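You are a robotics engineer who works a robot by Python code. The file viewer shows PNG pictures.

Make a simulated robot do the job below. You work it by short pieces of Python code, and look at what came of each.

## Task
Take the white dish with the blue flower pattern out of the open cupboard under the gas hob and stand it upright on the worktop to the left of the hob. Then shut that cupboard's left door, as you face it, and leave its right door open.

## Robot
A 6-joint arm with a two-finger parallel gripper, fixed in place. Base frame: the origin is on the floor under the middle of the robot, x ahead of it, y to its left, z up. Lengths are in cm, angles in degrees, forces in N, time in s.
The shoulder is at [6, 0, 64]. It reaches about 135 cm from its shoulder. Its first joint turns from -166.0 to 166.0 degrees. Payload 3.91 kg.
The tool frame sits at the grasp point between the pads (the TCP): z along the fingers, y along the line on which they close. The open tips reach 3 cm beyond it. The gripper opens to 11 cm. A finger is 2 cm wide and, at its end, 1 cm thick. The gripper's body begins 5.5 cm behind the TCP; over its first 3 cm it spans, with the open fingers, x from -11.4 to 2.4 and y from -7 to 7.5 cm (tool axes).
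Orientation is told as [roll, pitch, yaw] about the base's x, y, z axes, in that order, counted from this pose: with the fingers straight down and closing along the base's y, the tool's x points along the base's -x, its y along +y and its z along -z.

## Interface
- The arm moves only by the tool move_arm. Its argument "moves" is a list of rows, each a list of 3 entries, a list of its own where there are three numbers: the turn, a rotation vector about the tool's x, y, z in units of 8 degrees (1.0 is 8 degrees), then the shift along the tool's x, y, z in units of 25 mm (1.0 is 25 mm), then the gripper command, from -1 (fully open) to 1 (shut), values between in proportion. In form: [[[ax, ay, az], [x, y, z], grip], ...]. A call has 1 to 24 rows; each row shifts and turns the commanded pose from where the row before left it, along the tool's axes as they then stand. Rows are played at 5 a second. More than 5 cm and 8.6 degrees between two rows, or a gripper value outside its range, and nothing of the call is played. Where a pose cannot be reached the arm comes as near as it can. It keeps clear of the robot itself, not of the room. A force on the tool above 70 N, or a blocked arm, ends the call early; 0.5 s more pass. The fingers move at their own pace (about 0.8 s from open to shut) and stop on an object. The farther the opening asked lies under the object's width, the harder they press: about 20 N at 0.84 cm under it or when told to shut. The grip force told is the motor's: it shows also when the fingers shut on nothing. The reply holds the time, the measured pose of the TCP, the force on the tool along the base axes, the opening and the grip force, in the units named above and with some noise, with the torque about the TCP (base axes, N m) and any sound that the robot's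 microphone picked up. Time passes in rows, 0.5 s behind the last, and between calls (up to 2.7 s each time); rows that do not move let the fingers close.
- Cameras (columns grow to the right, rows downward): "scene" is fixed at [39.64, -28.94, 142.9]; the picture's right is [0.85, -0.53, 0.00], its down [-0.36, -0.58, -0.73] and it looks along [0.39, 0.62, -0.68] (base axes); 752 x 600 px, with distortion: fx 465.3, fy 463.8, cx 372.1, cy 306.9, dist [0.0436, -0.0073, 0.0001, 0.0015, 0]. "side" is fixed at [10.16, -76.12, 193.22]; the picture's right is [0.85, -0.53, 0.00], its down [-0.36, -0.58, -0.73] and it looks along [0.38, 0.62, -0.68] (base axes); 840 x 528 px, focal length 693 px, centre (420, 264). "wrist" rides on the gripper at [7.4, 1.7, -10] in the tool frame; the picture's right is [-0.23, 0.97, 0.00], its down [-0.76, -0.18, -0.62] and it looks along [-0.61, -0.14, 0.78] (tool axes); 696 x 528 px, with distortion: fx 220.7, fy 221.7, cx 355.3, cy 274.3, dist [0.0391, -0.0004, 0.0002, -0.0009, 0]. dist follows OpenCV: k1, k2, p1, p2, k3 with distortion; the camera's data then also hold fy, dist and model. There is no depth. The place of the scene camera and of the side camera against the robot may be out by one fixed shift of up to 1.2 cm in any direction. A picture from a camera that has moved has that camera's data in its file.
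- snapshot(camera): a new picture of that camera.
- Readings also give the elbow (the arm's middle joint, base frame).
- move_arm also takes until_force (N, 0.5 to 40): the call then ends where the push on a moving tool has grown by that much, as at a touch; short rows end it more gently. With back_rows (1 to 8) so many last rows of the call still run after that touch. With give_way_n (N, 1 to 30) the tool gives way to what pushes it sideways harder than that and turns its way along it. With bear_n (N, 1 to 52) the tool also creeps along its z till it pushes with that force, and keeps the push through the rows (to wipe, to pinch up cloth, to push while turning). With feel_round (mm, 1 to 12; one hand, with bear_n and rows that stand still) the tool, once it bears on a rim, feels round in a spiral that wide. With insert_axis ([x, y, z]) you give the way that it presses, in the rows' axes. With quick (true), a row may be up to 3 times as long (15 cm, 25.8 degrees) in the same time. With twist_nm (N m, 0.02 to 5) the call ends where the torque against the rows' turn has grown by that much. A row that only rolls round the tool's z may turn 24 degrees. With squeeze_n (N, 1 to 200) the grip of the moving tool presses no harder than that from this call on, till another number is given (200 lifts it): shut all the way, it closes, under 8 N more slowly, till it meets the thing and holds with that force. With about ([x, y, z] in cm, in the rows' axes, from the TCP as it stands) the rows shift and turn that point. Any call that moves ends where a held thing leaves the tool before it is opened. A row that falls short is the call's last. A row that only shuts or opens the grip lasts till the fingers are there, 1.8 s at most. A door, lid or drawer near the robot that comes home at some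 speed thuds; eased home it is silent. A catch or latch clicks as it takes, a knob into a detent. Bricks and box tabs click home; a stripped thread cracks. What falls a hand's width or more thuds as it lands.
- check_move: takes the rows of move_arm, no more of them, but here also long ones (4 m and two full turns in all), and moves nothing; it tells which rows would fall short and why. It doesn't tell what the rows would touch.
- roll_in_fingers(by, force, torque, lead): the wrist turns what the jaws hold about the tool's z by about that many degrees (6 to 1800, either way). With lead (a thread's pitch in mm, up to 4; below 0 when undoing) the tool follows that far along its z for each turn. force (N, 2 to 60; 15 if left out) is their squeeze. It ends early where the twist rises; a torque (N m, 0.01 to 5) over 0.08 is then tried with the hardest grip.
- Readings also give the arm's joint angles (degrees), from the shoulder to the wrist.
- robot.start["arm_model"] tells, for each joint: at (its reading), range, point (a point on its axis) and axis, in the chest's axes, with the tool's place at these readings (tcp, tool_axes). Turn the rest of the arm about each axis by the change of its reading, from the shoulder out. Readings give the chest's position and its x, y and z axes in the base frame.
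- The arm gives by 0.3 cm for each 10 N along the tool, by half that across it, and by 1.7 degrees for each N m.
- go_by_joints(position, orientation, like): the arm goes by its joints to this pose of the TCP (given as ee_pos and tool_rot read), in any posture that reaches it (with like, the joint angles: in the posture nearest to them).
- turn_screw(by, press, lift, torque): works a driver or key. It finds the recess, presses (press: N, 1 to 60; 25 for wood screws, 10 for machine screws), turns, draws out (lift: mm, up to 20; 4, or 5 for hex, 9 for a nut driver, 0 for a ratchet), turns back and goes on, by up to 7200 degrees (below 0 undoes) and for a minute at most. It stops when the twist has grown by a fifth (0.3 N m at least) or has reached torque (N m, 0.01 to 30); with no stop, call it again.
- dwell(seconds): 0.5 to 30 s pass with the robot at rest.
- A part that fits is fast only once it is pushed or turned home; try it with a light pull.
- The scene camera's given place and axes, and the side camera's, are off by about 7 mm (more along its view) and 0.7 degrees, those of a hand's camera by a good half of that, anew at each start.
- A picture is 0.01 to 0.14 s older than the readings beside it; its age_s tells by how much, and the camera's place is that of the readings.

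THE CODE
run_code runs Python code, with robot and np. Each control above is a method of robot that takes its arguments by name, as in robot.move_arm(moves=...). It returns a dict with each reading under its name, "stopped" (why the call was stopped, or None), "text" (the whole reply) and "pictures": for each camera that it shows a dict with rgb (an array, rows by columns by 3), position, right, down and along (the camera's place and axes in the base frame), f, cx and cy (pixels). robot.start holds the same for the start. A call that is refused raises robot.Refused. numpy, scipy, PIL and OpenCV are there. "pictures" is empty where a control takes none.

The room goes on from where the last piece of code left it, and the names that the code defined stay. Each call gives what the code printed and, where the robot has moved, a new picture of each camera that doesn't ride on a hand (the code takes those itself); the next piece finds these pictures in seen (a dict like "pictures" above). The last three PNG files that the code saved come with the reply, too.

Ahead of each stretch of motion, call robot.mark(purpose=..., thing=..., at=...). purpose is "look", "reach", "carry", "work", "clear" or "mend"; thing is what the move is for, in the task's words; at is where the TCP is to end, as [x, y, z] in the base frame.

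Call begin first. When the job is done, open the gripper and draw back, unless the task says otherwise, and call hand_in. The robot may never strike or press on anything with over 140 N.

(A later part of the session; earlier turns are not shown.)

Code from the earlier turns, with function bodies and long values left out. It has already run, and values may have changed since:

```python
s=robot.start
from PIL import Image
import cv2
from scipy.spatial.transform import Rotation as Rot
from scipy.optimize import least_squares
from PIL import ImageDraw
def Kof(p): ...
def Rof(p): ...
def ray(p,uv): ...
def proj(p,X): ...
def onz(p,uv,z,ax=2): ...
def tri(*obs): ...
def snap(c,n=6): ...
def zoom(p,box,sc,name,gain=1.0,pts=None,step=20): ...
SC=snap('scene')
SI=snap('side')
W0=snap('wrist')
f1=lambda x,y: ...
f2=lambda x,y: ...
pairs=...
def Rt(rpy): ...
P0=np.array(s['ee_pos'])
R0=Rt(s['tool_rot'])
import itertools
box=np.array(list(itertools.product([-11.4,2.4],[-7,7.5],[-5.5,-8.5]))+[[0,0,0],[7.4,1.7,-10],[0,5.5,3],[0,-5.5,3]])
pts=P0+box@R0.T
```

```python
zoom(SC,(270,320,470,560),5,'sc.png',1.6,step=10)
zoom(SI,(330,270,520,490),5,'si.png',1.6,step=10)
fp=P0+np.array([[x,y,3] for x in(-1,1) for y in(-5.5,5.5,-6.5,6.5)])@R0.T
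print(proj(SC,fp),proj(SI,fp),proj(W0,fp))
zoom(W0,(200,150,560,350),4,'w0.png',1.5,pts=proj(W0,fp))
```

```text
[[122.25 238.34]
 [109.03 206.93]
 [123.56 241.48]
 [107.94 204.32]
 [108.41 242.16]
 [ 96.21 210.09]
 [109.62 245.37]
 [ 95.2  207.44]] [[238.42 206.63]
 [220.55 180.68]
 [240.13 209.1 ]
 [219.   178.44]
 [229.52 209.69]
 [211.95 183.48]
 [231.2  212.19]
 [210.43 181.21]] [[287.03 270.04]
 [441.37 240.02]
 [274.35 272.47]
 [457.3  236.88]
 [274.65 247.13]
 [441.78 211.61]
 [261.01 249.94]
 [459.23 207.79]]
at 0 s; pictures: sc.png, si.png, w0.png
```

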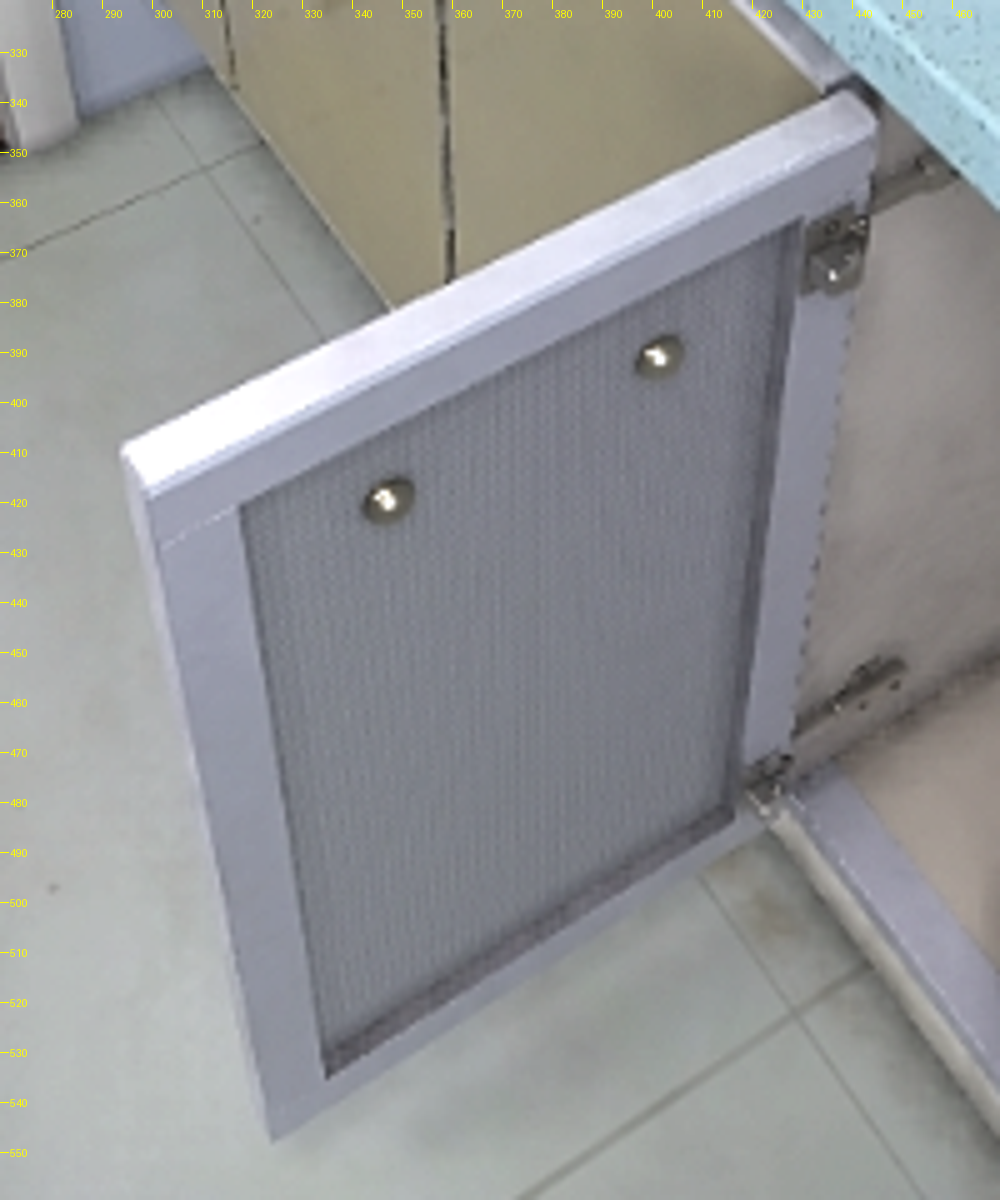

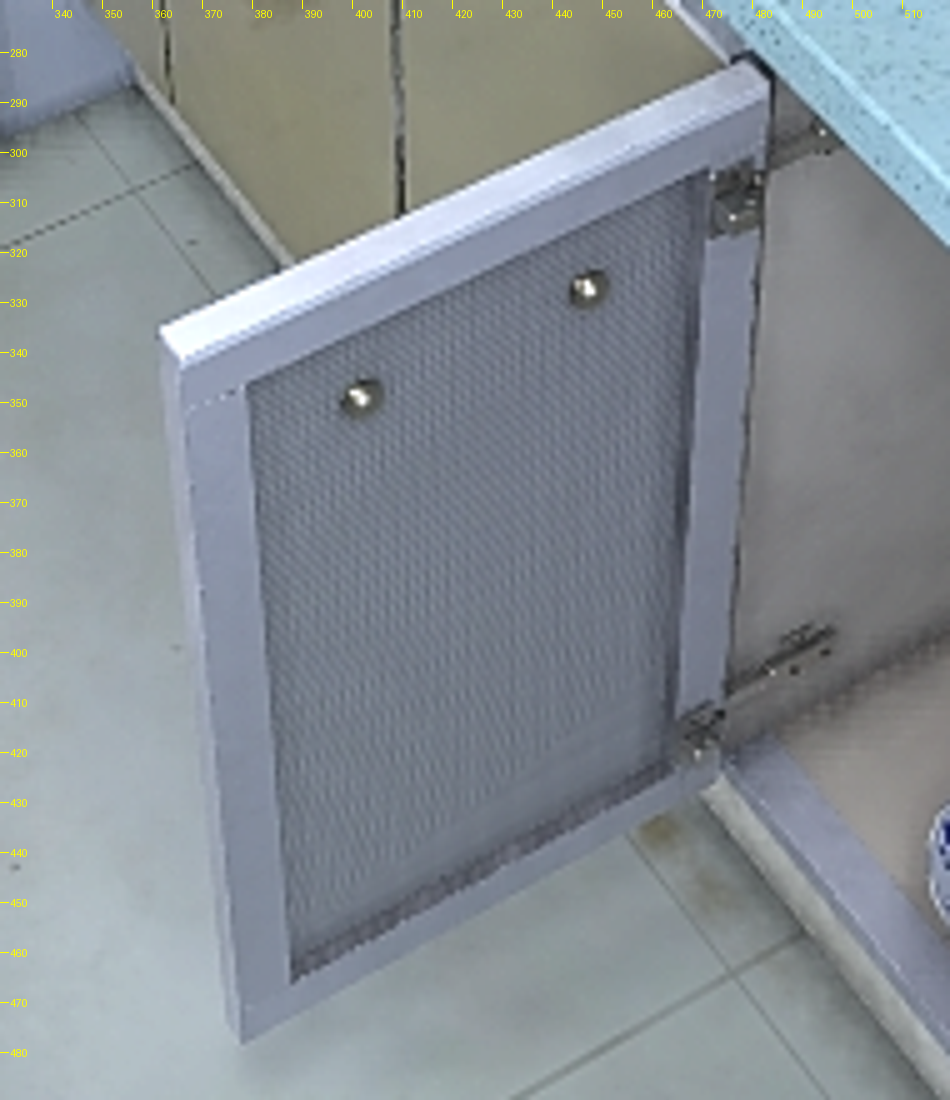

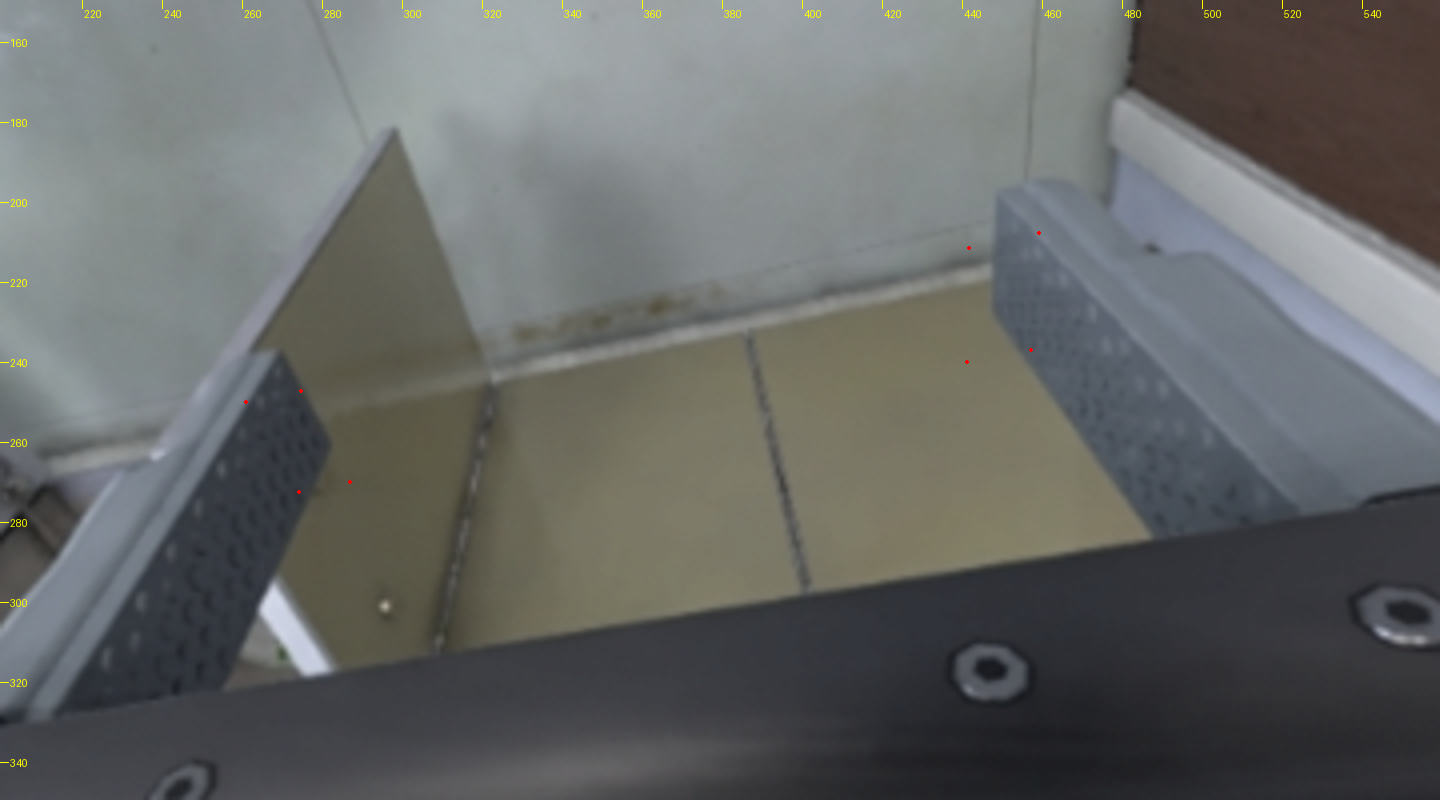

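```python
Z=lambda box,sc:(lambda x,y:np.array([box[0]+x/sc-.5,box[1]+y/sc-.5]))
a=Z((270,320),5);b=Z((330,270),5);a2=Z((455,465),10);b2=Z((495,400),10);a3=Z((250,0),3);b3=Z((300,0),2.8);w4=Z((200,150),4);w35=Z((0,150),3.5)
a4=Z((0,10),4.5);b4=Z((130,50),6);b5=Z((0,150),3);b6=Z((520,400),6)
OBS={
'dtfo':{'SC':a(121,449),'SI':b(160,329)},'dtfi':{'SC':a(147,494),'SI':b(182,364)},'dbfi':{'SC':a(272,1143),'SI':b(243,1046)},
'ptl':{'SC':a(240,505),'SI':b(246,384)},'pbl':{'SC':a(327,1079),'SI':b(291,984)},'ptr':{'SC':a(803,215),'SI':b(709,168)},
's1':{'SC':a(388,500),'SI':b(361,398)},'s2':{'SC':a(659,357),'SI':b(588,289)},
'fl1':{'SC':a(796,1013),'SI':b(733,973)},'fl2':{'SC':a(204,167),'SI':b(136,192)},'fl3':{'SC':a(258,218),'SI':b(192,242)},'fl4':{'SC':a(53,887),'SI':b(177,648)},
'dtho':{'SC':a(846,88),'SI':b(747,58)},'sill':{'SC':a(838,770),'SI':b(770,735)},
'dc':{'SC':a2(460,510),'SI':b2(470,521)},'f1':{'SC':a2(416,221),'SI':b2(441,272)},'f2':{'SC':a2(657,333),'SI':b2(656,362)},'f3':{'SC':a2(732,585),'SI':b2(702,565)},'f4':{'SC':a2(233,348),'SI':b2(263,377)},
'f5':{'SC':a2(546,728),'SI':b2(511,672)},'f6':{'SC':a2(292,602),'SI':b2(297,578)},
'pa':{'SC':a3(365,631),'SI':b3(342,472)},'pb':{'SC':a3(445,587),'SI':b3(411,431)},'pc':{'SC':a3(572,651),'SI':b3(515,491)},'pd':{'SC':a3(494,699),'SI':b3(449,533)},
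'hobFL':{'SC':a3(669,867),'SI':b3(577,676)},'hobBL':{'SC':a3(1076,683),'SI':b3(918,523)},
'lidknob':{'SC':a3(1063,495),'SI':b3(899,377)},'cap':{'SC':a3(693,147),'SI':b3(621,58)},'burner':{'SC':a3(1134,842),'SI':b3(918,657)},'red':{'SC':a3(826,502),'SI':b3(738,360)},
'keyhole':{'SC':a4(865,475),'SI':b4(769,188)},'plateBL':{'SC':a4(846,541),'SI':b4(741,265)},'plateBR':{'SC':a4(915,524),'SI':b4(819,240)},
'seamtop':{'SC':a3(322,768),'SI':b3(304,591)},
'dbfo':{'W':w4(396,128)},
'tipA':{'SC':a4(485,1077),'SI':b4(617,979)},'tipB':{'SC':a4(549,1063),'SI':b4(666,964)},
}
CAM0={'SC':SC,'SI':SI,'W':W0}
def adj(p,x):
    q=dict(p);Rn=Rot.from_rotvec(np.radians(x[3:6])).as_matrix()@Rof(p)
    q['position']=p['position']+x[:3]@Rof(p);q['right'],q['down'],q['along']=Rn;return q
names=[k for k in OBS if k!='dbfo']
X0=np.array([tri(*[(CAM0[c],uv) for c,uv in OBS[k].items()])[0] for k in names])
def unpack(x):
    cams={'SC':adj(SC,x[:6]),'SI':adj(SI,x[6:12]),'W':adj(W0,x[12:18])}
    return cams,dict(zip(names,x[21:].reshape(-1,3))),x[18:21]
def res(x):
    cams,P,(tz,hw,op)=unpack(x);r=[]
    for k in names:
        for c,uv in OBS[k].items(): r+=list((proj(cams[c],P[k])-uv)/0.35)
    r+=list(x[:6]/[.6,.6,.9,.5,.5,.5])+list(x[6:12]/[.6,.6,.9,.5,.5,.5])+list(x[12:18]/[.3,.3,.45,.3,.3,.3])
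    r+=[P[k][2]/.05 for k in('fl1','fl2','fl3','fl4')]
    r+=list((P['dtfi']-P['dbfi'])[:2]/.2)+list((P['ptl']-P['pbl'])[:2]/.15)
    r+=[(P['dtfo'][2]-P[k][2])/.15 for k in('dtfi','dtho','seamtop')]+[(P['s1'][2]-P['s2'][2])/.1,(P['ptl'][2]-P['ptr'][2])/.1,(P['hobFL'][2]-P['hobBL'][2])/.1,(P['plateBL'][2]-P['plateBR'][2])/.1]
    r+=[(P['pa'][2]-P[k][2])/.15 for k in('pb','pc','pd')]+[(P['f1'][2]-P[k][2])/.05 for k in('f2','f3','f4','f5','f6')]
    F=np.mean([P['f%d'%i] for i in range(1,7)],0); r+=list((F-P['dc'])[:2]/.05)
    r+=[(P['fl1'][0]-P['fl2'][0])/.5]
    dbfo=P['dtfo']+[0,0,P['dbfi'][2]-P['dtfi'][2]]
    r+=list((proj(cams['W'],dbfo)-OBS['dbfo']['W'])/.7)
    T=lambda v:P0+R0@np.array(v)
    r+=list((P['tipA']-T([hw,-op-1,tz]))/.2)+list((P['tipB']-T([-hw,-op-1,tz]))/.2)
    for v,uv in (([hw,-op,tz],w4(279,349)),([-hw,-op,tz],w4(331,441)),([hw,op,tz],w4(997,191)),([-hw,op,tz],w4(993,312))):
        r+=list((proj(cams['W'],T(v))-uv)/1.)
    r+=[(tz-3)/.3,(hw-1)/.1,(op-5.5)/.1]
    return np.array(r)
sol=least_squares(res,np.r_[np.zeros(18),3,1,5.5,X0.ravel()],loss='soft_l1')
cams,P,fg=unpack(sol.x)
print(sol.cost,sol.x[:18].reshape(3,6),fg)
for k in names: print(k,P[k],[np.round(proj(cams[c],P[k])-uv,1) for c,uv in OBS[k].items()])
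print(sol.fun[-19:])
```

```text
231.67857568198914 [[ 0.41 -0.24  0.03  0.15  0.01 -0.33]
 [ 0.18  0.19 -0.83  0.1   0.05 -0.35]
 [-0.03  0.42  1.08 -0.02 -0.12  0.02]] [3.31 0.95 5.55]
dtfo [53.8  20.05 71.88] [array([ 0.1, -0.1]), array([-0.1,  0.3])]
dtfi [53.75 17.82 71.83] [array([0.1, 0.1]), array([-0.1, -0.3])]
dbfi [53.76 17.88 11.19] [array([0.1, 0.2]), array([-0.1, -0.2])]
ptl [57.31 18.38 67.51] [array([-0.1,  0.1]), array([ 0.3, -0. ])]
pbl [57.37 18.3  13.88] [array([-0.3, -0.2]), array([0.1, 0.2])]
ptr [83.81 18.32 67.5 ] [array([0.1, 0.2]), array([-0.1, -0.2])]
s1 [63.9  19.19 61.42] [array([-0.1,  0. ]), array([ 0.1, -0. ])]
s2 [77.3  19.17 61.42] [array([-0., -0.]), array([0., 0.])]
fl1 [84.79 11.68 -0.  ] [array([-0.,  0.]), array([ 0.1, -0. ])]
fl2 [84.86 90.58  0.  ] [array([0.1, 0.3]), array([-0.1, -0.2])]
fl3 [86.03 83.62 -0.  ] [array([-0.2,  0. ]), array([ 0.1, -0. ])]
fl4 [50.72 42.32  0.  ] [array([ 1.3, -0.5]), array([-31.1,  43.2])]
dtho [87.08 20.16 71.87] [array([ 0.3, -0.1]), array([-0.5,  0.1])]
sill [90.86 17.42 13.88] [array([-0.2,  0.1]), array([ 0.2, -0.1])]
dc [98.96 -0.68 11.89] [array([-0. , -0.1]), array([-0.2, -0. ])]
f1 [102.31   5.22  14.73] [array([0. , 0.1]), array([-0. , -0.1])]
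f2 [105.73  -0.64  14.73] [array([0.1, 0.1]), array([-0. , -0.1])]
f3 [102.42  -6.56  14.73] [array([0.1, 0.2]), array([-0. , -0.2])]
f4 [95.5   5.19 14.73] [array([0.1, 0. ]), array([-0.1, -0. ])]
f5 [95.58 -6.51 14.74] [array([-0.3, -0.1]), array([0.6, 0.2])]
f6 [92.19 -0.72 14.74] [array([-0.1, -0. ]), array([0.1, 0.1])]
pa [95.18 59.7  79.41] [array([ 0., -0.]), array([-0.,  0.])]
pb [105.08  62.06  79.42] [array([0. , 0.1]), array([-0. , -0.1])]
pc [108.03  47.68  79.42] [array([-0.2, -0. ]), array([0.2, 0. ])]
pd [98.51 45.51 79.4 ] [array([ 0. , -0.2]), array([-0. ,  0.2])]
hobFL [94.78 20.53 81.41] [array([0.2, 0.1]), array([-0.3, -0.2])]
hobBL [135.63  20.54  81.42] [array([-0.2, -0.3]), array([0.2, 0.4])]
lidknob [136.49  27.43  93.81] [array([-0., -0.]), array([0., 0.])]
cap [137.44  72.62 107.53] [array([-0., -0.]), array([0., 0.])]
burner [118.84   4.21  84.31] [array([-0. , -0.1]), array([0. , 0.1])]
red [136.53  48.49  84.54] [array([0.1, 0.1]), array([-0.1, -0.2])]
keyhole [ 66.18 102.35  95.43] [array([ 0.1, -0.1]), array([-0.1,  0.1])]
plateBL [ 64.02 101.96  92.16] [array([ 0. , -0.1]), array([-0. ,  0.1])]
plateBR [ 68.2  102.24  92.16] [array([-0. ,  0.1]), array([ 0.1, -0.1])]
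seamtop [86.95 53.61 71.88] [array([-0.3,  0.3]), array([ 0.3, -0.3])]
tipA [ 36.76  42.81 100.16] [array([ 0.1, -0. ]), array([-0.1,  0. ])]
tipB [38.71 42.87 99.97] [array([-0.2, -0. ]), array([ 0.4, -0. ])]
[ 0.28 -0.24 -0.16 -0.15  0.21  0.05  0.18 -0.73  0.16 -0.09  0.03  0.81
 -0.07 -0.04 -0.18 -0.21  1.04 -0.47  0.51]
at 0 s; pictures: none, as the robot has not moved
```

```python
OBS['fl4']={'SC':a(53,887),'SI':b(16,866)}
print(tri((cams['SC'],OBS['fl4']['SC']),(cams['SI'],OBS['fl4']['SI'])), proj(cams['SI'],onz(cams['SC'],a(53,887),0)))
OBS['fl4']={'SC':a(53,887)}
sol=least_squares(res,sol.x,loss='soft_l1')
cams,P,fg=unpack(sol.x)
print(sol.cost,sol.x[:18].reshape(3,6),fg)
for k in names: print(k,P[k])
A_,B_=cams['SC'],cams['SI']
rimA=[(430,150),(330,166),(250,222),(195,305),(178,410),(200,510),(260,610),(345,695),(450,752),(560,772),(660,748),(750,680),(800,570),(800,480),(760,365),(690,272),(600,200),(520,165)]
rimB=[(460,208),(370,218),(290,262),(230,330),(206,430),(225,510),(280,595),(370,662),(470,698),(540,702),(640,675),(720,605),(768,510),(765,430),(720,338),(640,265),(550,221)]
def rr(x):
    r=[]
    for cam,pts,f in((A_,rimA,a2),(B_,rimB,b2)):
        Q=onz(cam,np.array([f(*q) for q in pts]),x[2]); r+=list(np.linalg.norm(Q[:,:2]-x[:2],axis=1)-x[3])
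    return np.array(r+list(x[:2]-P['dc'][:2]))
o=least_squares(rr,[99,-.7,16,8.3]);print('rim',o.x,np.std(o.fun))
ringA=[(435,375),(360,400),(325,480),(355,560),(410,615),(500,640),(570,610),(598,540),(530,415)]
ringB=[(455,412),(380,435),(347,510),(390,590),(500,627),(565,600),(596,540),(550,450)]
def rr2(x):
    r=[]
    for cam,pts,f in((A_,ringA,a2),(B_,ringB,b2)):
        Q=onz(cam,np.array([f(*q) for q in pts]),x[2]); r+=list(np.linalg.norm(Q[:,:2]-x[:2],axis=1)-x[3])
    return np.array(r+list(3*(x[:2]-P['dc'][:2])))
o2=least_squares(rr2,[99,-.7,12,3.3]);print('ring',o2.x,np.std(o2.fun))
zoom(SC,(410,450,570,600),7,'sc.png',1.8,step=10)
zoom(SI,(455,395,595,528),7.5,'si.png',1.8,step=10)
```

```text
(array([50.31, 42.24,  0.3 ]), [array([0., 0.]), array([-0. , -0.1])]) [332.6  442.74]
16.91582452621358 [[ 0.36 -0.33  0.15  0.11  0.06 -0.33]
 [ 0.08  0.16 -0.35  0.05  0.07 -0.35]
 [-0.03  0.51  0.95  0.01 -0.1   0.03]] [3.16 0.95 5.55]
dtfo [53.75 20.13 72.16]
dtfi [53.7  17.9  72.11]
dbfi [53.7  17.96 11.82]
ptl [57.23 18.43 67.86]
pbl [57.29 18.35 14.56]
ptr [83.62 18.39 67.85]
s1 [63.79 19.23 61.82]
s2 [77.13 19.21 61.82]
fl1 [84.82 12.06  0.  ]
fl2 [84.89 91.    0.  ]
fl3 [86.06 84.03  0.  ]
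fl4 [50.3  42.74  0.  ]
dtho [86.91 20.25 72.15]
sill [90.63 17.53 14.49]
dc [98.72 -0.48 12.46]
f1 [102.06   5.4   15.29]
f2 [105.46  -0.43  15.28]
f3 [102.17  -6.33  15.28]
f4 [95.27  5.37 15.28]
f5 [95.35 -6.28 15.29]
f6 [91.98 -0.52 15.29]
pa [94.92 59.59 79.74]
pb [104.78  61.94  79.75]
pc [107.71  47.61  79.75]
pd [98.23 45.44 79.73]
hobFL [94.54 20.57 81.7 ]
hobBL [135.22  20.6   81.71]
lidknob [136.08  27.46  94.04]
cap [137.01  72.46 107.75]
burner [118.47   4.32  84.59]
red [136.14  48.48  84.81]
keyhole [ 65.99 101.89  95.79]
plateBL [ 63.84 101.5   92.54]
plateBR [ 68.   101.77  92.54]
seamtop [86.78 53.61 72.17]
tipA [ 36.76  42.79 100.34]
tipB [ 38.7   42.86 100.15]
rim [98.78 -0.49 16.48  8.17] 0.07074461371880397
ring [98.73 -0.48 12.68  3.59] 0.060058153978772344
at 0 s; pictures: sc.png, si.png
```

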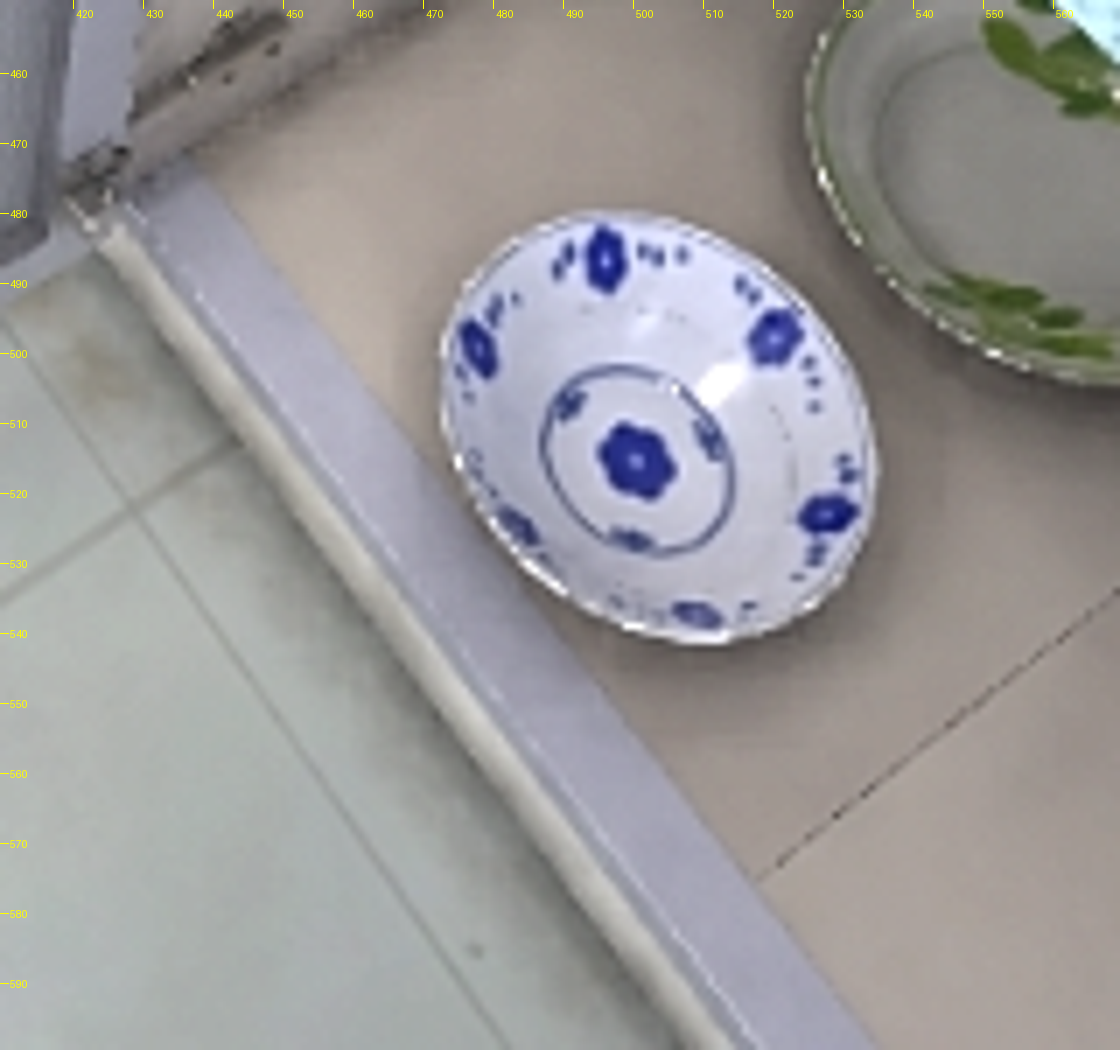

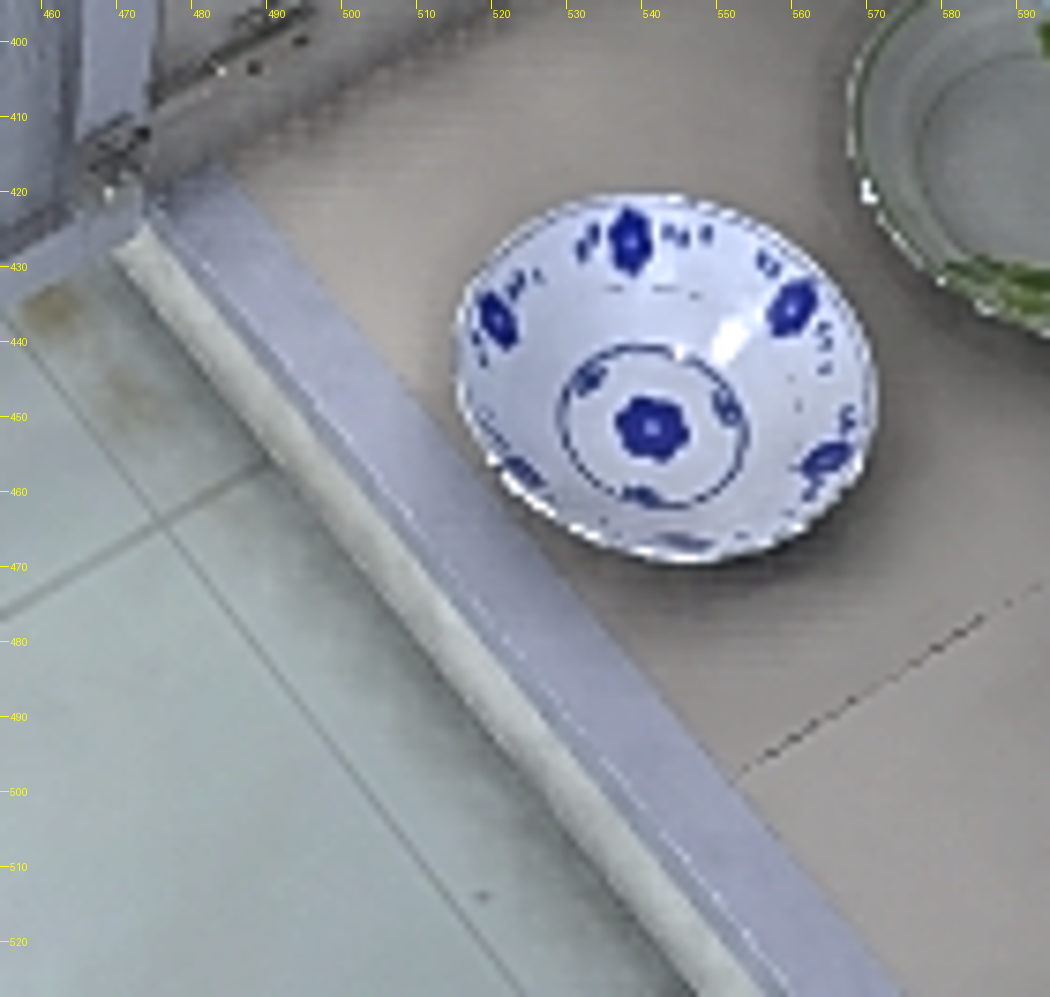

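```python
Wc=cams['W']
print('R door bottom free',onz(Wc,w35(538,240),11.8),'bottom hinge',onz(Wc,w35(745,412),11.8),'top hinge',onz(Wc,w35(420,785),72.1),'top edge',onz(Wc,w35(0,622),72.1))
print('R door top (side)',onz(B_,b6(928,505),72.1),onz(B_,b6(982,540),72.1),onz(B_,b6(732,768),72.1),onz(B_,b6(828,768),72.1))
a7=Z((410,450),7);b7=Z((455,395),7.5)
def linefit(obs,ax):  # line parallel to axis ax
    A=[];bb=[];o=[i for i in range(3) if i!=ax]
    for cam,uv in obs:
        d=ray(cam,uv)[o];n=np.array([d[1],-d[0]]);n/=np.linalg.norm(n);A.append(n);bb.append(n@cam['position'][o])
    return np.linalg.lstsq(np.array(A),np.array(bb),rcond=None)[0]
print('seam y,z',linefit([(A_,a7(780,862)),(A_,a7(950,723)),(A_,a7(1110,598)),(B_,b7(745,772)),(B_,b7(880,683)),(B_,b7(980,620))],0))
for z in (11.7,12.5,13.5):
    print(z,'sill rear',onz(A_,np.array([a7(300,290),a7(610,700),a7(870,1045)]),z)[:,0],onz(B_,np.array([b7(330,300),b7(640,675),b7(900,990)]),z)[:,0],'front',onz(A_,np.array([a7(200,297),a7(750,1035)]),z)[:,0],onz(B_,np.array([b7(205,267),b7(785,985)]),z)[:,0])
print('worktop edge',onz(A_,np.array([a3(520,915),a3(66,478),f1(1065,575)]),79),onz(B_,np.array([b6(735,172),b6(1340,768)]),79))
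print('worktop lower edge',onz(A_,np.array([f1(600,190),f1(1330,895)]),75),onz(B_,np.array([b6(700,235),b6(1220,765)]),75))
print('plates',onz(A_,f1(870,530),13),onz(A_,f1(1120,800),13))
# arm model
AM=s['arm_model'];CH=np.array(s['chest position']);CA=np.array(s['chest axes']).T
idx=[0,1,3,4,5,6]
ax_=np.array([CA@AM['axis'][i] for i in idx]);ax_/=np.linalg.norm(ax_,axis=1)[:,None]
pt_=np.array([CH+CA@AM['point'][i] for i in idx]);q0=np.array([AM['at'][i] for i in idx]);rng=np.array([AM['range'][i] for i in idx])
print('model tcp',CH+CA@AM['tcp'],CH+AM['tcp'],CH+CA.T@AM['tcp'],P0); print(ax_,pt_)
```

```text
R door bottom free [ 54.88 -53.12  11.8 ] bottom hinge [ 86.47 -44.61  11.8 ] top hinge [ 86.8 -44.9  72.1] top edge [ 58.96 -51.87  72.1 ]
R door top (side) [ 86.48 -44.41  72.1 ] [ 87.01 -46.17  72.1 ] [ 74.9 -47.4  72.1] [ 77.35 -48.94  72.1 ]
seam y,z [-13.41  11.79]
11.7 sill rear [92.24 92.01 91.84] [91.89 91.95 91.99] front [88.57 88.52] [88.52 88.58]
12.5 sill rear [91.92 91.7  91.52] [91.53 91.59 91.63] front [88.27 88.22] [88.18 88.23]
13.5 sill rear [91.52 91.3  91.13] [91.08 91.14 91.18] front [87.91 87.85] [87.75 87.8 ]
worktop edge [[ 85.22  24.37  79.  ]
 [ 85.43 101.55  79.  ]
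 [ 85.81 -21.4   79.  ]] [[ 85.71 -34.73  79.  ]
 [ 85.86 -58.26  79.  ]]
worktop lower edge [[ 85.72   9.92  75.  ]
 [ 85.99 -35.17  75.  ]] [[ 85.65 -34.4   75.  ]
 [ 85.6  -55.68  75.  ]]
plates [120.94  -1.23  13.  ] [119.91 -28.25  13.  ]
model tcp [ 37.47  49.08 103.67] [ 37.38  49.02 103.82] [ 37.29  48.96 103.97] [ 37.75  49.39 103.43]
[[ 0.   -0.   -1.  ]
 [-0.84  0.54 -0.  ]
 [-0.84  0.54 -0.  ]
 [ 0.54  0.84 -0.07]
 [-0.84  0.54 -0.  ]
 [ 0.    0.   -1.  ]] [[  5.94  -0.04  49.11]
 [  5.94  -0.04  64.11]
 [  7.79   2.85 123.47]
 [ 17.4   17.82 126.84]
 [ 37.44  49.07 124.17]
 [ 37.46  49.06 117.17]]
at 0 s; pictures: none, as the robot has not moved
```

```python
from scipy.interpolate import CubicSpline, PchipInterpolator
from scipy.spatial.transform import RotationSpline, Slerp
tcp0=CH+CA@AM['tcp'];TR0=CA@np.array(AM['tool_axes']).T
def fk(q):
    R=np.eye(3);t=np.zeros(3);J=[]
    for i in range(6):
        J.append(R@pt_[i]+t)
        Ri=Rot.from_rotvec(ax_[i]*np.radians(q[i]-q0[i])).as_matrix()
        t=R@(pt_[i]-Ri@pt_[i])+t;R=R@Ri
    return R@tcp0+t,R@TR0,np.array(J)
def ik(p,R,qs):
    f=lambda q:(lambda o:np.r_[o[0]-p,30*Rot.from_matrix(o[1]@R.T).as_rotvec(),.002*(q-qs)])(fk(q))
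    o=least_squares(f,qs,method='lm');return o.x,np.linalg.norm(o.fun[:6])
def Rg(psi,th,roll=0):  # heading psi, tilt th from straight down; tool x to the left
    ps,t=np.radians([psi,th]);z=np.array([np.sin(t)*np.cos(ps),np.sin(t)*np.sin(ps),-np.cos(t)]);x=np.array([-np.sin(ps),np.cos(ps),0])
    return np.c_[x,np.cross(z,x),z]@Rot.from_euler('z',roll,degrees=True).as_matrix()
def boxd(X,lo,hi):
    d=np.maximum(np.array(lo)-X,X-np.array(hi));return np.linalg.norm(np.maximum(d,0),axis=-1)+np.minimum(d.max(-1),0)
ROOM={'top':([85.4,-120,74.5],[140,102,79.2]),'hob':([94.5,-52,79],[136,20.6,82]),'burn':([104,-45,79],[133,18,90]),'knobs':([101,-23,79],[108,-7,87]),'cabL':([86.8,17.5,0],[140,102,75]),'cabR':([86.8,-120,0],[140,-44,75]),'cfloor':([88.3,-45,0],[140,18,12.6]),
'rail':([88.3,-45,69],[92,18,75]),'doorL':([53.7,17.9,11.8],[87,20.2,72.2]),'doorR':([54,-56,11.8],[87,-44,72.2]),'base':([-33,-33,0],[33,33,30])}
def grid(lo,hi,n): return np.array(list(itertools.product(*[np.linspace(l,h,k) for l,h,k in zip(lo,hi,n)])))
HAND=np.r_[grid([-3.5,-7,-13],[2.4,7.5,-5.5],[2,5,3]),grid([-12,-3,-15],[-3,5,-6],[3,3,3]),grid([5,-1.5,-14],[10.5,5,-8],[2,2,2])]
def bodies(q,p,R,w=11):
    J=fk(q)[2];L=lambda u,v,n:np.linspace(u,v,n)
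    fing=grid([-1,-w/2-1.3,-5],[1,w/2+1.3,3],[2,2,3])
    return {'upper':(L(J[1],J[2],12),7.5),'elbow':(J[2:3],10),'fore':(L(J[3],J[4],10),6),'wrist':(L(J[4],p-R[:,2]*11,3),5.5),'hand':(p+HAND@R.T,0),'fing':(p+fing@R.T,0)}
def clear(path,qs,room=None,w=11,show=True,extra=None):
    room=room or ROOM;best={};Q=[]
    for k,(p,R) in enumerate(path):
        qs,e=ik(p,R,qs);Q.append(qs)
        B=bodies(qs,p,R,w)
        if extra is not None:B['held']=(p+extra@R.T,0)
        for n,(X,r) in B.items():
            for m,(lo,hi) in room.items():
                d=boxd(X,lo,hi).min()-r
                if d<best.get((n,m),(1e9,))[0]:best[(n,m)]=(round(float(d),1),k)
        if show:print(k,p,qs.round(0),round(e,2))
    print(sorted([(v,k) for k,v in best.items() if v[0]<12]));return np.array(Q)
def rows_of(p,R,path,grips):
    rows=[];grips=np.broadcast_to(grips,len(path))
    for (p1,R1),g in zip(path,grips):
        rows.append([[float(v) for v in np.degrees(Rot.from_matrix(R.T@R1).as_rotvec())/8],[float(v) for v in R.T@(p1-p)/2.5],float(g)]);p,R=p1,R1
    print('rows',len(rows),'max cm %.2f'%max(np.linalg.norm(r[1])*2.5 for r in rows),'max deg %.2f'%max(np.linalg.norm(r[0])*8 for r in rows))
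    return rows
def ease(n,a=3,b=3):
    v=np.ones(n)
    for i in range(a):v[i]=min(v[i],(i+1)/(a+1))
    for i in range(b):v[n-1-i]=min(v[n-1-i],(i+1)/(b+1))
    return np.cumsum(v)/v.sum()
def curve(W,n,a=3,b=3):  # W rows: x,y,z,+ further values; returns n eased samples at even speed
    W=np.array(W,float);t=np.r_[0,np.cumsum(np.linalg.norm(np.diff(W[:,:3],axis=0),axis=1))]
    cs=CubicSpline(t,W[:,:3],bc_type='natural');pc=PchipInterpolator(t,W[:,3:]);tt=np.linspace(0,t[-1],600)
    L=np.r_[0,np.cumsum(np.linalg.norm(np.diff(cs(tt),axis=0),axis=1))];u=np.interp(ease(n,a,b)*L[-1],L,tt)
    return np.c_[cs(u),pc(u)]
def az(p): return np.degrees(np.arctan2(p[1],p[0]-5.94))
gcmd=lambda w:1-2*w/11
# start pose: heading = arm azimuth, tilt 0, roll so that yaw is 0
r0=np.degrees(Rot.from_matrix(Rg(az(P0),0).T@R0).as_rotvec());print(r0)
C=curve([[*P0,0,r0[2]],[48,27,96,8,r0[2]*.7],[58,5,81,20,r0[2]*.3],[65,-1.5,62,32,r0[2]*.05],[71,-1.5,44,42,0]],24,2,2)
path1=[(c[:3],Rg(az(c),c[3],c[4])) for c in C]
Q=clear(path1,q0)
rows1=rows_of(P0,R0,path1,np.linspace(-1,gcmd(5),24))
print(robot.check_move(moves=rows1)['text'])
```

```text
[  0.03   0.1  -32.78]
0 [ 38.34  48.13 103.06] [-56.  -2.  96.   0.  85.  58.] 0.0
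1 [ 39.53  45.62 102.32] [-54.  -3.  99.   0.  83.  59.] 0.0
2 [ 41.3   41.85 101.18] [-50.  -5. 102.   0.  81.  60.] 0.0
3 [43.05 38.08 99.99] [-46.  -7. 105.  -0.  78.  62.] 0.0
4 [44.77 34.33 98.74] [-42.  -9. 108.  -0.  76.  64.] 0.0
5 [46.44 30.58 97.39] [-37. -10. 111.  -0.  73.  65.] 0.0
6 [48.06 26.85 95.94] [-33. -12. 114.  -0.  70.  67.] 0.0
7 [49.63 23.15 94.36] [-28. -12. 116.  -0.  67.  69.] 0.0
8 [51.15 19.51 92.61] [-23. -13. 118.  -0.  63.  71.] 0.0
9 [52.64 15.97 90.65] [-19. -13. 121.  -0.  59.  73.] 0.0
10 [54.12 12.58 88.42] [-15. -13. 123.  -0.  55.  75.] 0.0
11 [55.6   9.42 85.88] [-11. -12. 125.  -0.  50.  77.] 0.0
12 [57.08  6.57 83.  ] [ -7. -10. 127.  -0.  44.  79.] 0.0
13 [58.55  4.15 79.74] [ -5.  -8. 129.  -0.  38.  81.] 0.0
14 [59.99  2.21 76.17] [ -2.  -5. 131.  -0.  31.  83.] 0.0
15 [61.41  0.7  72.39] [ -1.  -2. 133.  -0.  23.  85.] 0.0
16 [62.8  -0.42 68.46] [  0.   2. 135.  -0.  15.  87.] 0.0
17 [64.18 -1.19 64.44] [  1.   6. 136.  -0.   7.  88.] 0.0
18 [65.55 -1.65 60.37] [  2.  11. 137.   1.  -1.  87.] 0.0
19 [66.92 -1.85 56.28] [  2.  16. 138.   0.  -9.  89.] 0.0
20 [68.28 -1.85 52.19] [  2.  21. 138.   0. -16.  90.] 0.0
21 [69.64 -1.71 48.09] [  1.  27. 137.   0. -23.  90.] 0.0
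22 [70.55 -1.57 45.36] [  1.  30. 136.   0. -28.  90.] 0.0
23 [71.  -1.5 44. ] [  1.  32. 136.   0. -30.  90.] 0.0
[((8.2, 16), ('hand', 'doorL'))]
rows 24 max cm 4.32 max deg 6.69
every row is in reach
at 0 s; pictures: scene, side
```

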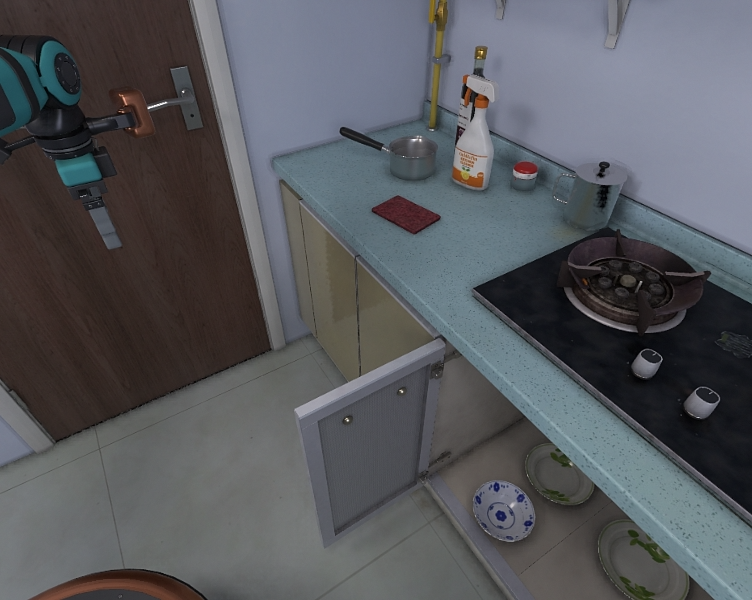

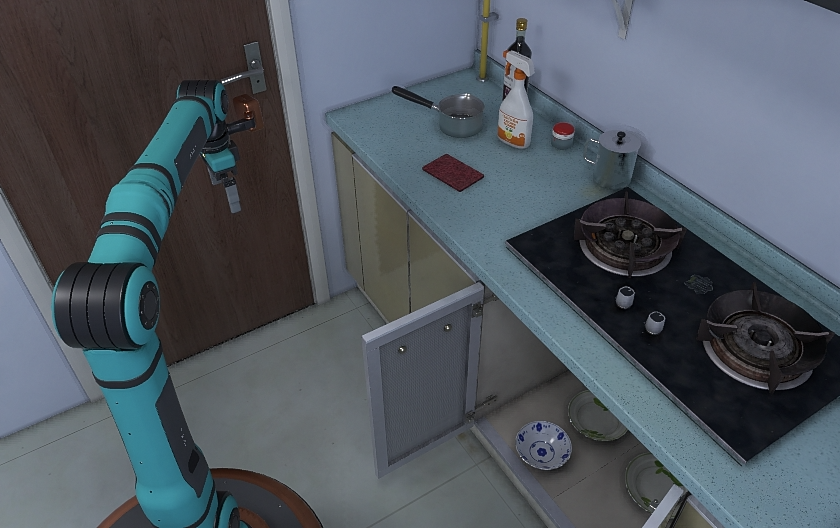

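```python
robot.mark(purpose='reach',thing='white dish with the blue flower pattern',at=[90.5,-0.5,16.7])
def show(r): print(r['text'],'\nstopped:',r['stopped'])
def cur(r): return np.array(r['ee_pos'],float),Rt(r['tool_rot'])
def qof(r): return np.array(r['joint angles'])[idx]
r=robot.move_arm(moves=rows1);show(r)
print(path1[-1][0],np.degrees(Rot.from_matrix(path1[-1][1].T@cur(r)[1]).as_rotvec()))
W1=snap('wrist');r1=r
zoom(W1,(0,0,696,528),2,'w1.png',1.4,step=50)
```

```text
time: 6.1
ee_pos: [71.03, -1.8, 44.05]
tool_rot: [42.1, 0.1, -91.4]
wrist_force: [-0.1, -1.1, -0.2]
wrist_torque: [-0.03, 0.03, -0.07]
grip_width: 4.99
grip_force: 0.0
joint angles: [1.6, 31.6, 0.0, 136.3, -0.3, -30.4, 90.2]
elbow: [41.03, -1.07, 112.22]
joints allow a turn about the tool's z of: [80.0, -260.0]
chest position: [6.24, -0.01, 64.07]
chest axes: [[1.0, 0.0, -0.0044], [0.0, 1.0, 0.0001], [0.0044, -0.0001, 1.0]] 
stopped: None
[71.  -1.5 44. ] [-0.1   0.02  0.13]
at 6 s; pictures: scene, side, w1.png
```

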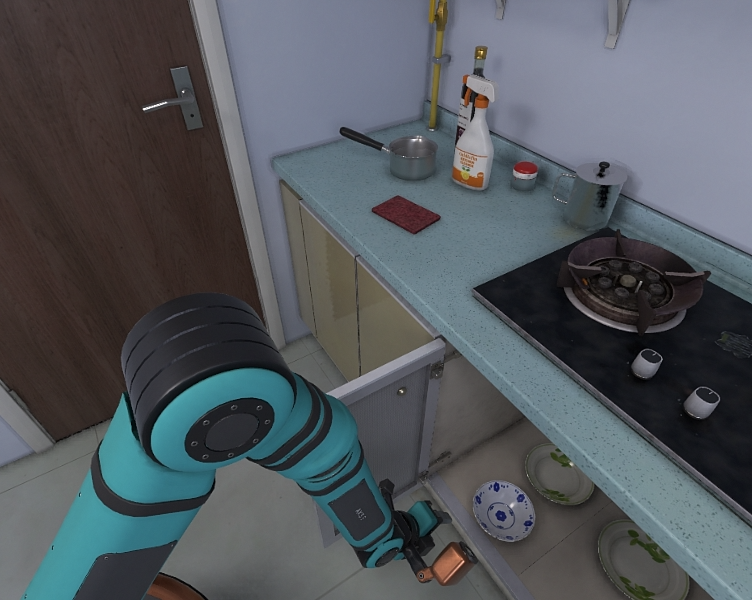

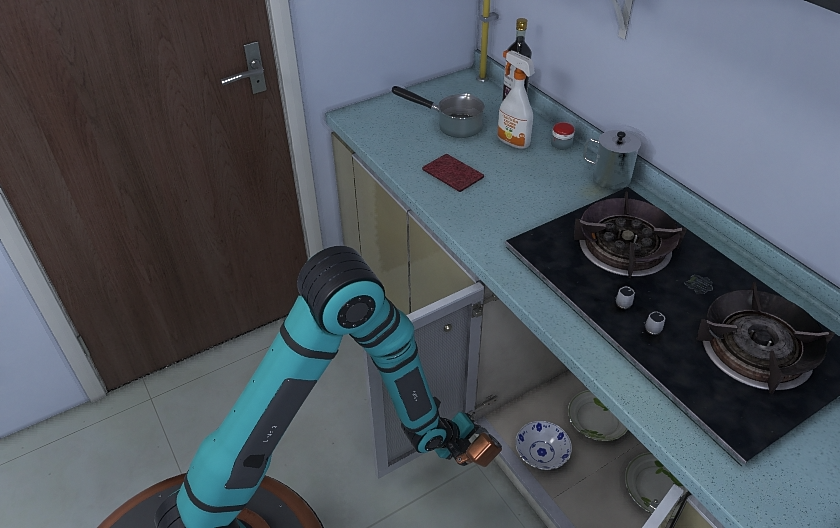

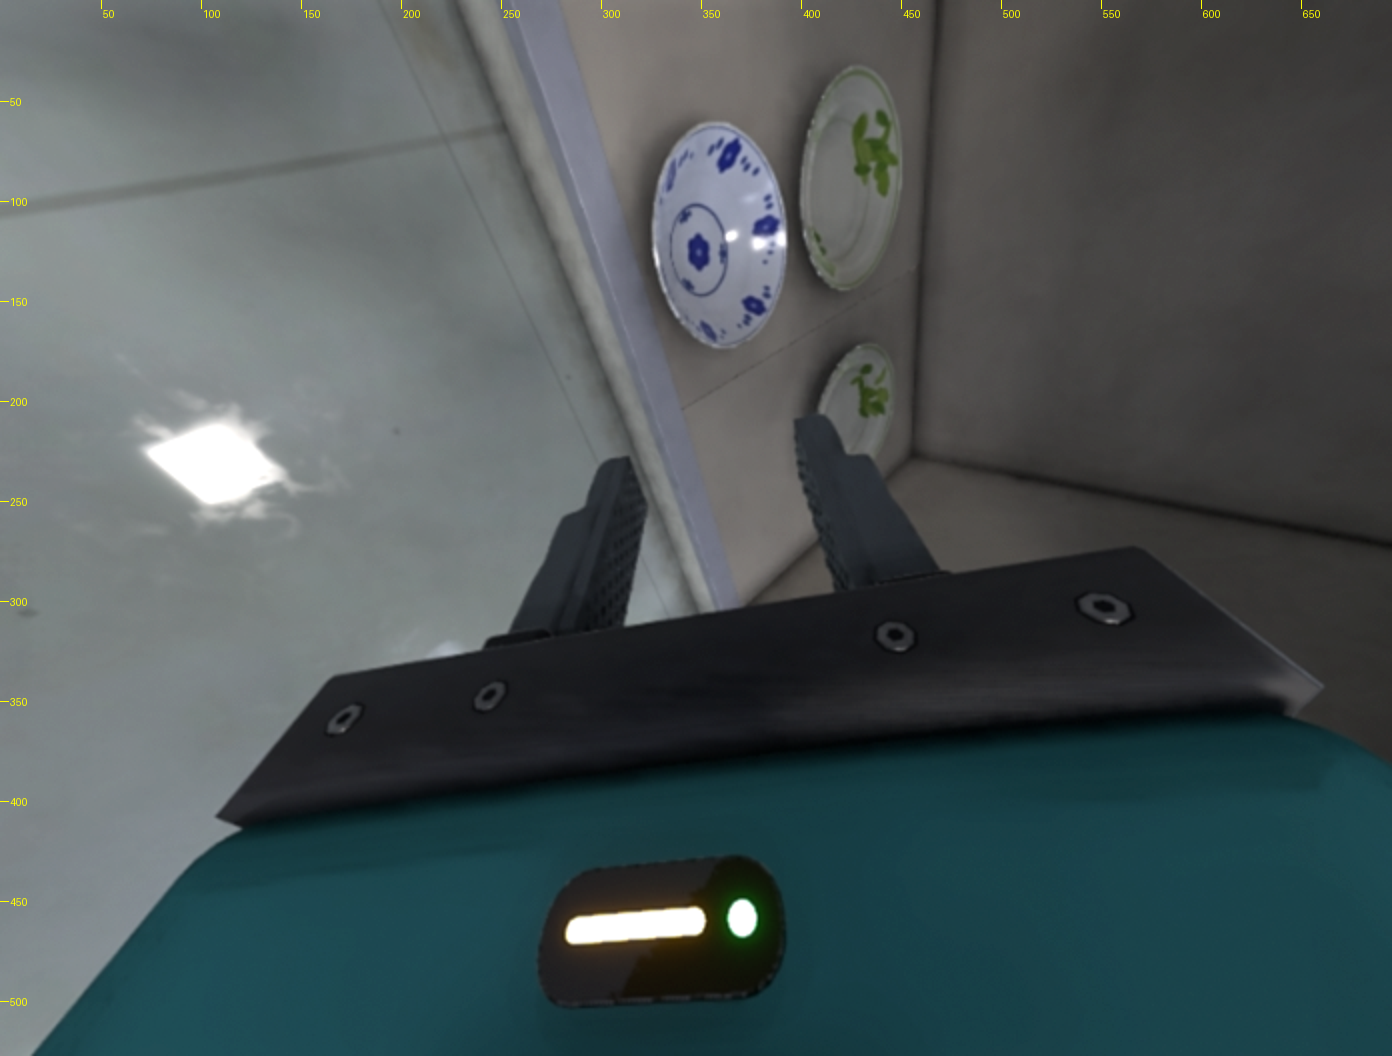

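```python
WX=sol.x[12:18].copy()
W1a=adj(W1,WX)
th=np.radians(np.arange(0,360,10))
circ=lambda c,rad:np.c_[c[0]+rad*np.cos(th),c[1]+rad*np.sin(th),np.full(len(th),c[2])]
pp=np.r_[circ(o.x,o.x[3]),[P[k] for k in('dc','f1','f2','f3','f4','f5','f6','fl1')]]
zoom(W1,(200,20,420,250),5.5,'w1.png',1.5,pts=proj(W1a,pp),step=10)
```

```text
at 6 s; pictures: w1.png
```

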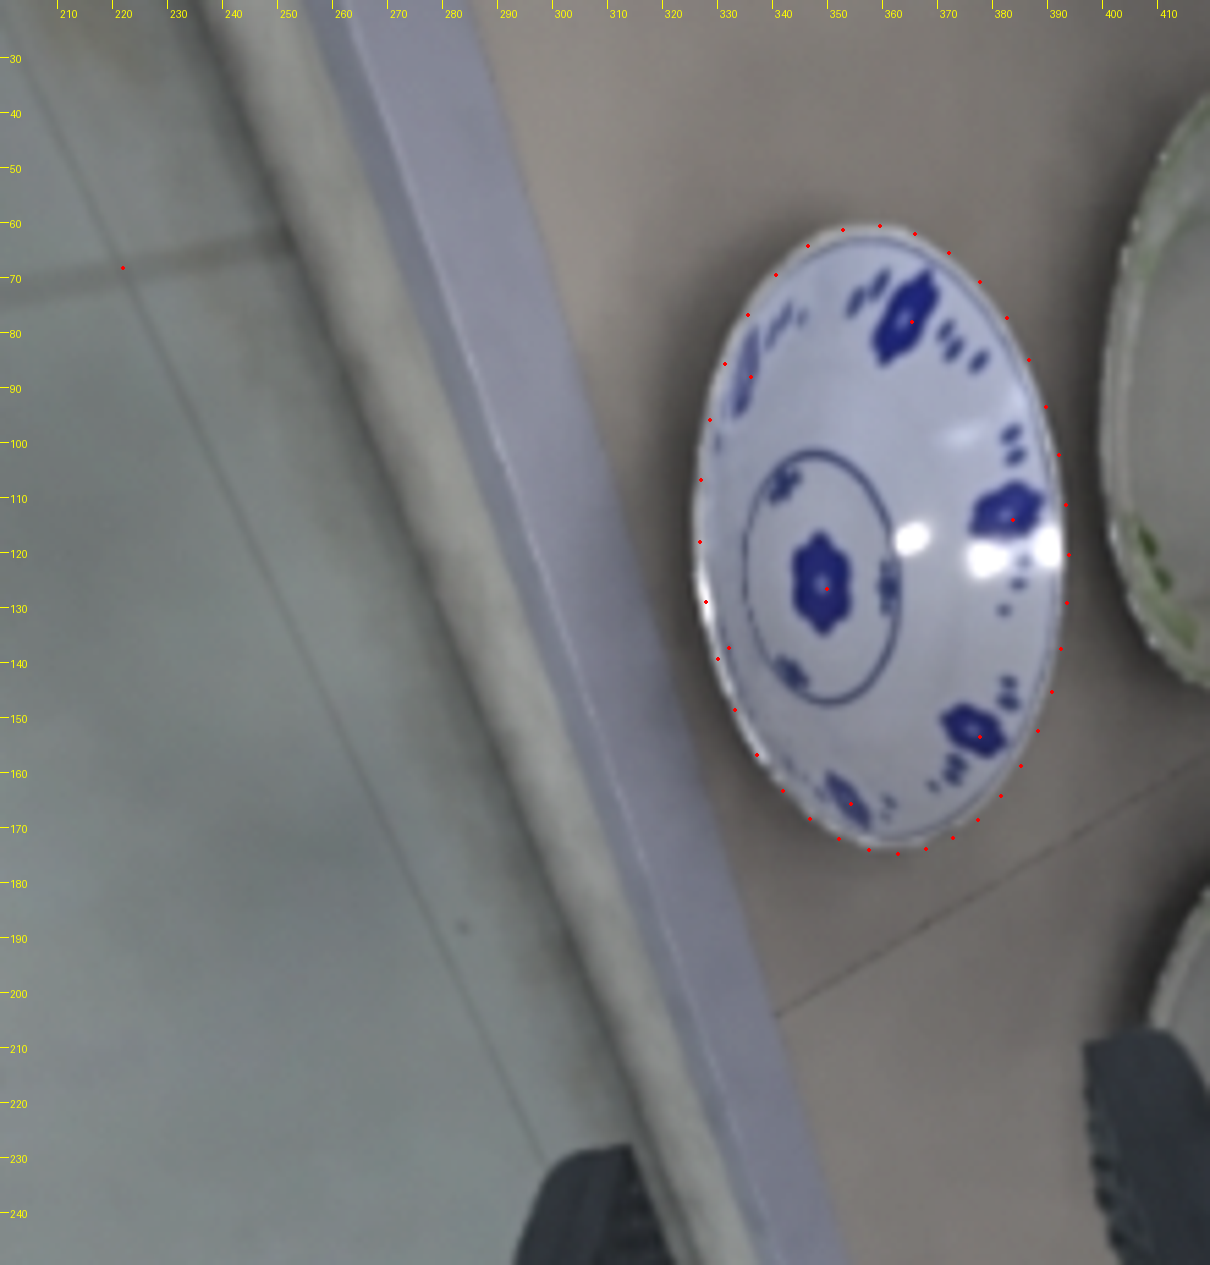

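```python
c1=Z((200,20),5.5)
for k,uv in {'dc':(821,583),'f1':(905,319),'f2':(1006,515),'f3':(973,729),'fl1':(124,268),'f5':(846,799)}.items(): OBS[k]['W1']=c1(*uv)
WS={'W':W0,'W1':W1}
def unpack(x):
    cams={'SC':adj(SC,x[:6]),'SI':adj(SI,x[6:12])}
    for k,v in WS.items():cams[k]=adj(v,x[12:18])
    return cams,dict(zip(names,x[21:].reshape(-1,3))),x[18:21]
sol=least_squares(res,sol.x,loss='soft_l1')
cams,P,fg=unpack(sol.x);WX=sol.x[12:18].copy()
print(sol.cost,sol.x[:18].reshape(3,6),fg)
for k in ('dc','f1','f2','f3','f6','dtfo','dtfi','dtho','dbfi','pa','pb','pc','pd','hobFL','hobBL','seamtop'): print(k,P[k])
A_,B_,C_=cams['SC'],cams['SI'],cams['W1']
o=least_squares(rr,[99,-.7,16,8.3]);print('rim',o.x,np.std(o.fun))
print('sill rear x,z',linefit([(A_,a7(300,290)),(A_,a7(610,700)),(A_,a7(870,1045)),(B_,b7(330,300)),(B_,b7(640,675)),(C_,c1(500,100)),(C_,c1(612,480)),(C_,c1(772,1010)),(C_,c1(845,1250))],1))
print('sill front x,z',linefit([(A_,a7(200,297)),(A_,a7(750,1035)),(B_,b7(205,267)),(B_,b7(785,985)),(C_,c1(380,100)),(C_,c1(497,430)),(C_,c1(640,860)),(C_,c1(773,1250))],1))
print('seam y,z',linefit([(A_,a7(780,862)),(A_,a7(950,723)),(A_,a7(1110,598)),(B_,b7(745,772)),(B_,b7(880,683)),(B_,b7(980,620)),(C_,c1(780,1015)),(C_,c1(925,925)),(C_,c1(1130,800))],0))
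```

```text
17.95154680624718 [[ 0.45 -0.28  0.16  0.07  0.1  -0.32]
 [ 0.19  0.24 -0.48  0.02  0.1  -0.34]
 [-0.05  0.55  0.82  0.03 -0.18 -0.  ]] [3.13 0.96 5.59]
dc [98.99 -0.3  12.  ]
f1 [102.33   5.58  14.82]
f2 [105.74  -0.25  14.82]
f3 [102.45  -6.14  14.8 ]
f6 [92.22 -0.35 14.82]
dtfo [53.81 20.2  72.02]
dtfi [53.76 17.98 71.97]
dtho [87.03 20.35 72.01]
dbfi [53.75 18.05 11.64]
pa [94.99 59.69 79.71]
pb [104.86  62.05  79.71]
pc [107.79  47.7   79.71]
pd [98.3  45.52 79.69]
hobFL [94.68 20.68 81.58]
hobBL [135.45  20.74  81.59]
seamtop [86.9  53.8  72.03]
rim [99.02 -0.33 16.06  8.19] 0.07086715510168046
sill rear x,z [92.12 11.5 ]
sill front x,z [88.71 11.4 ]
seam y,z [-13.29  11.39]
at 6 s; pictures: none, as the robot has not moved
```

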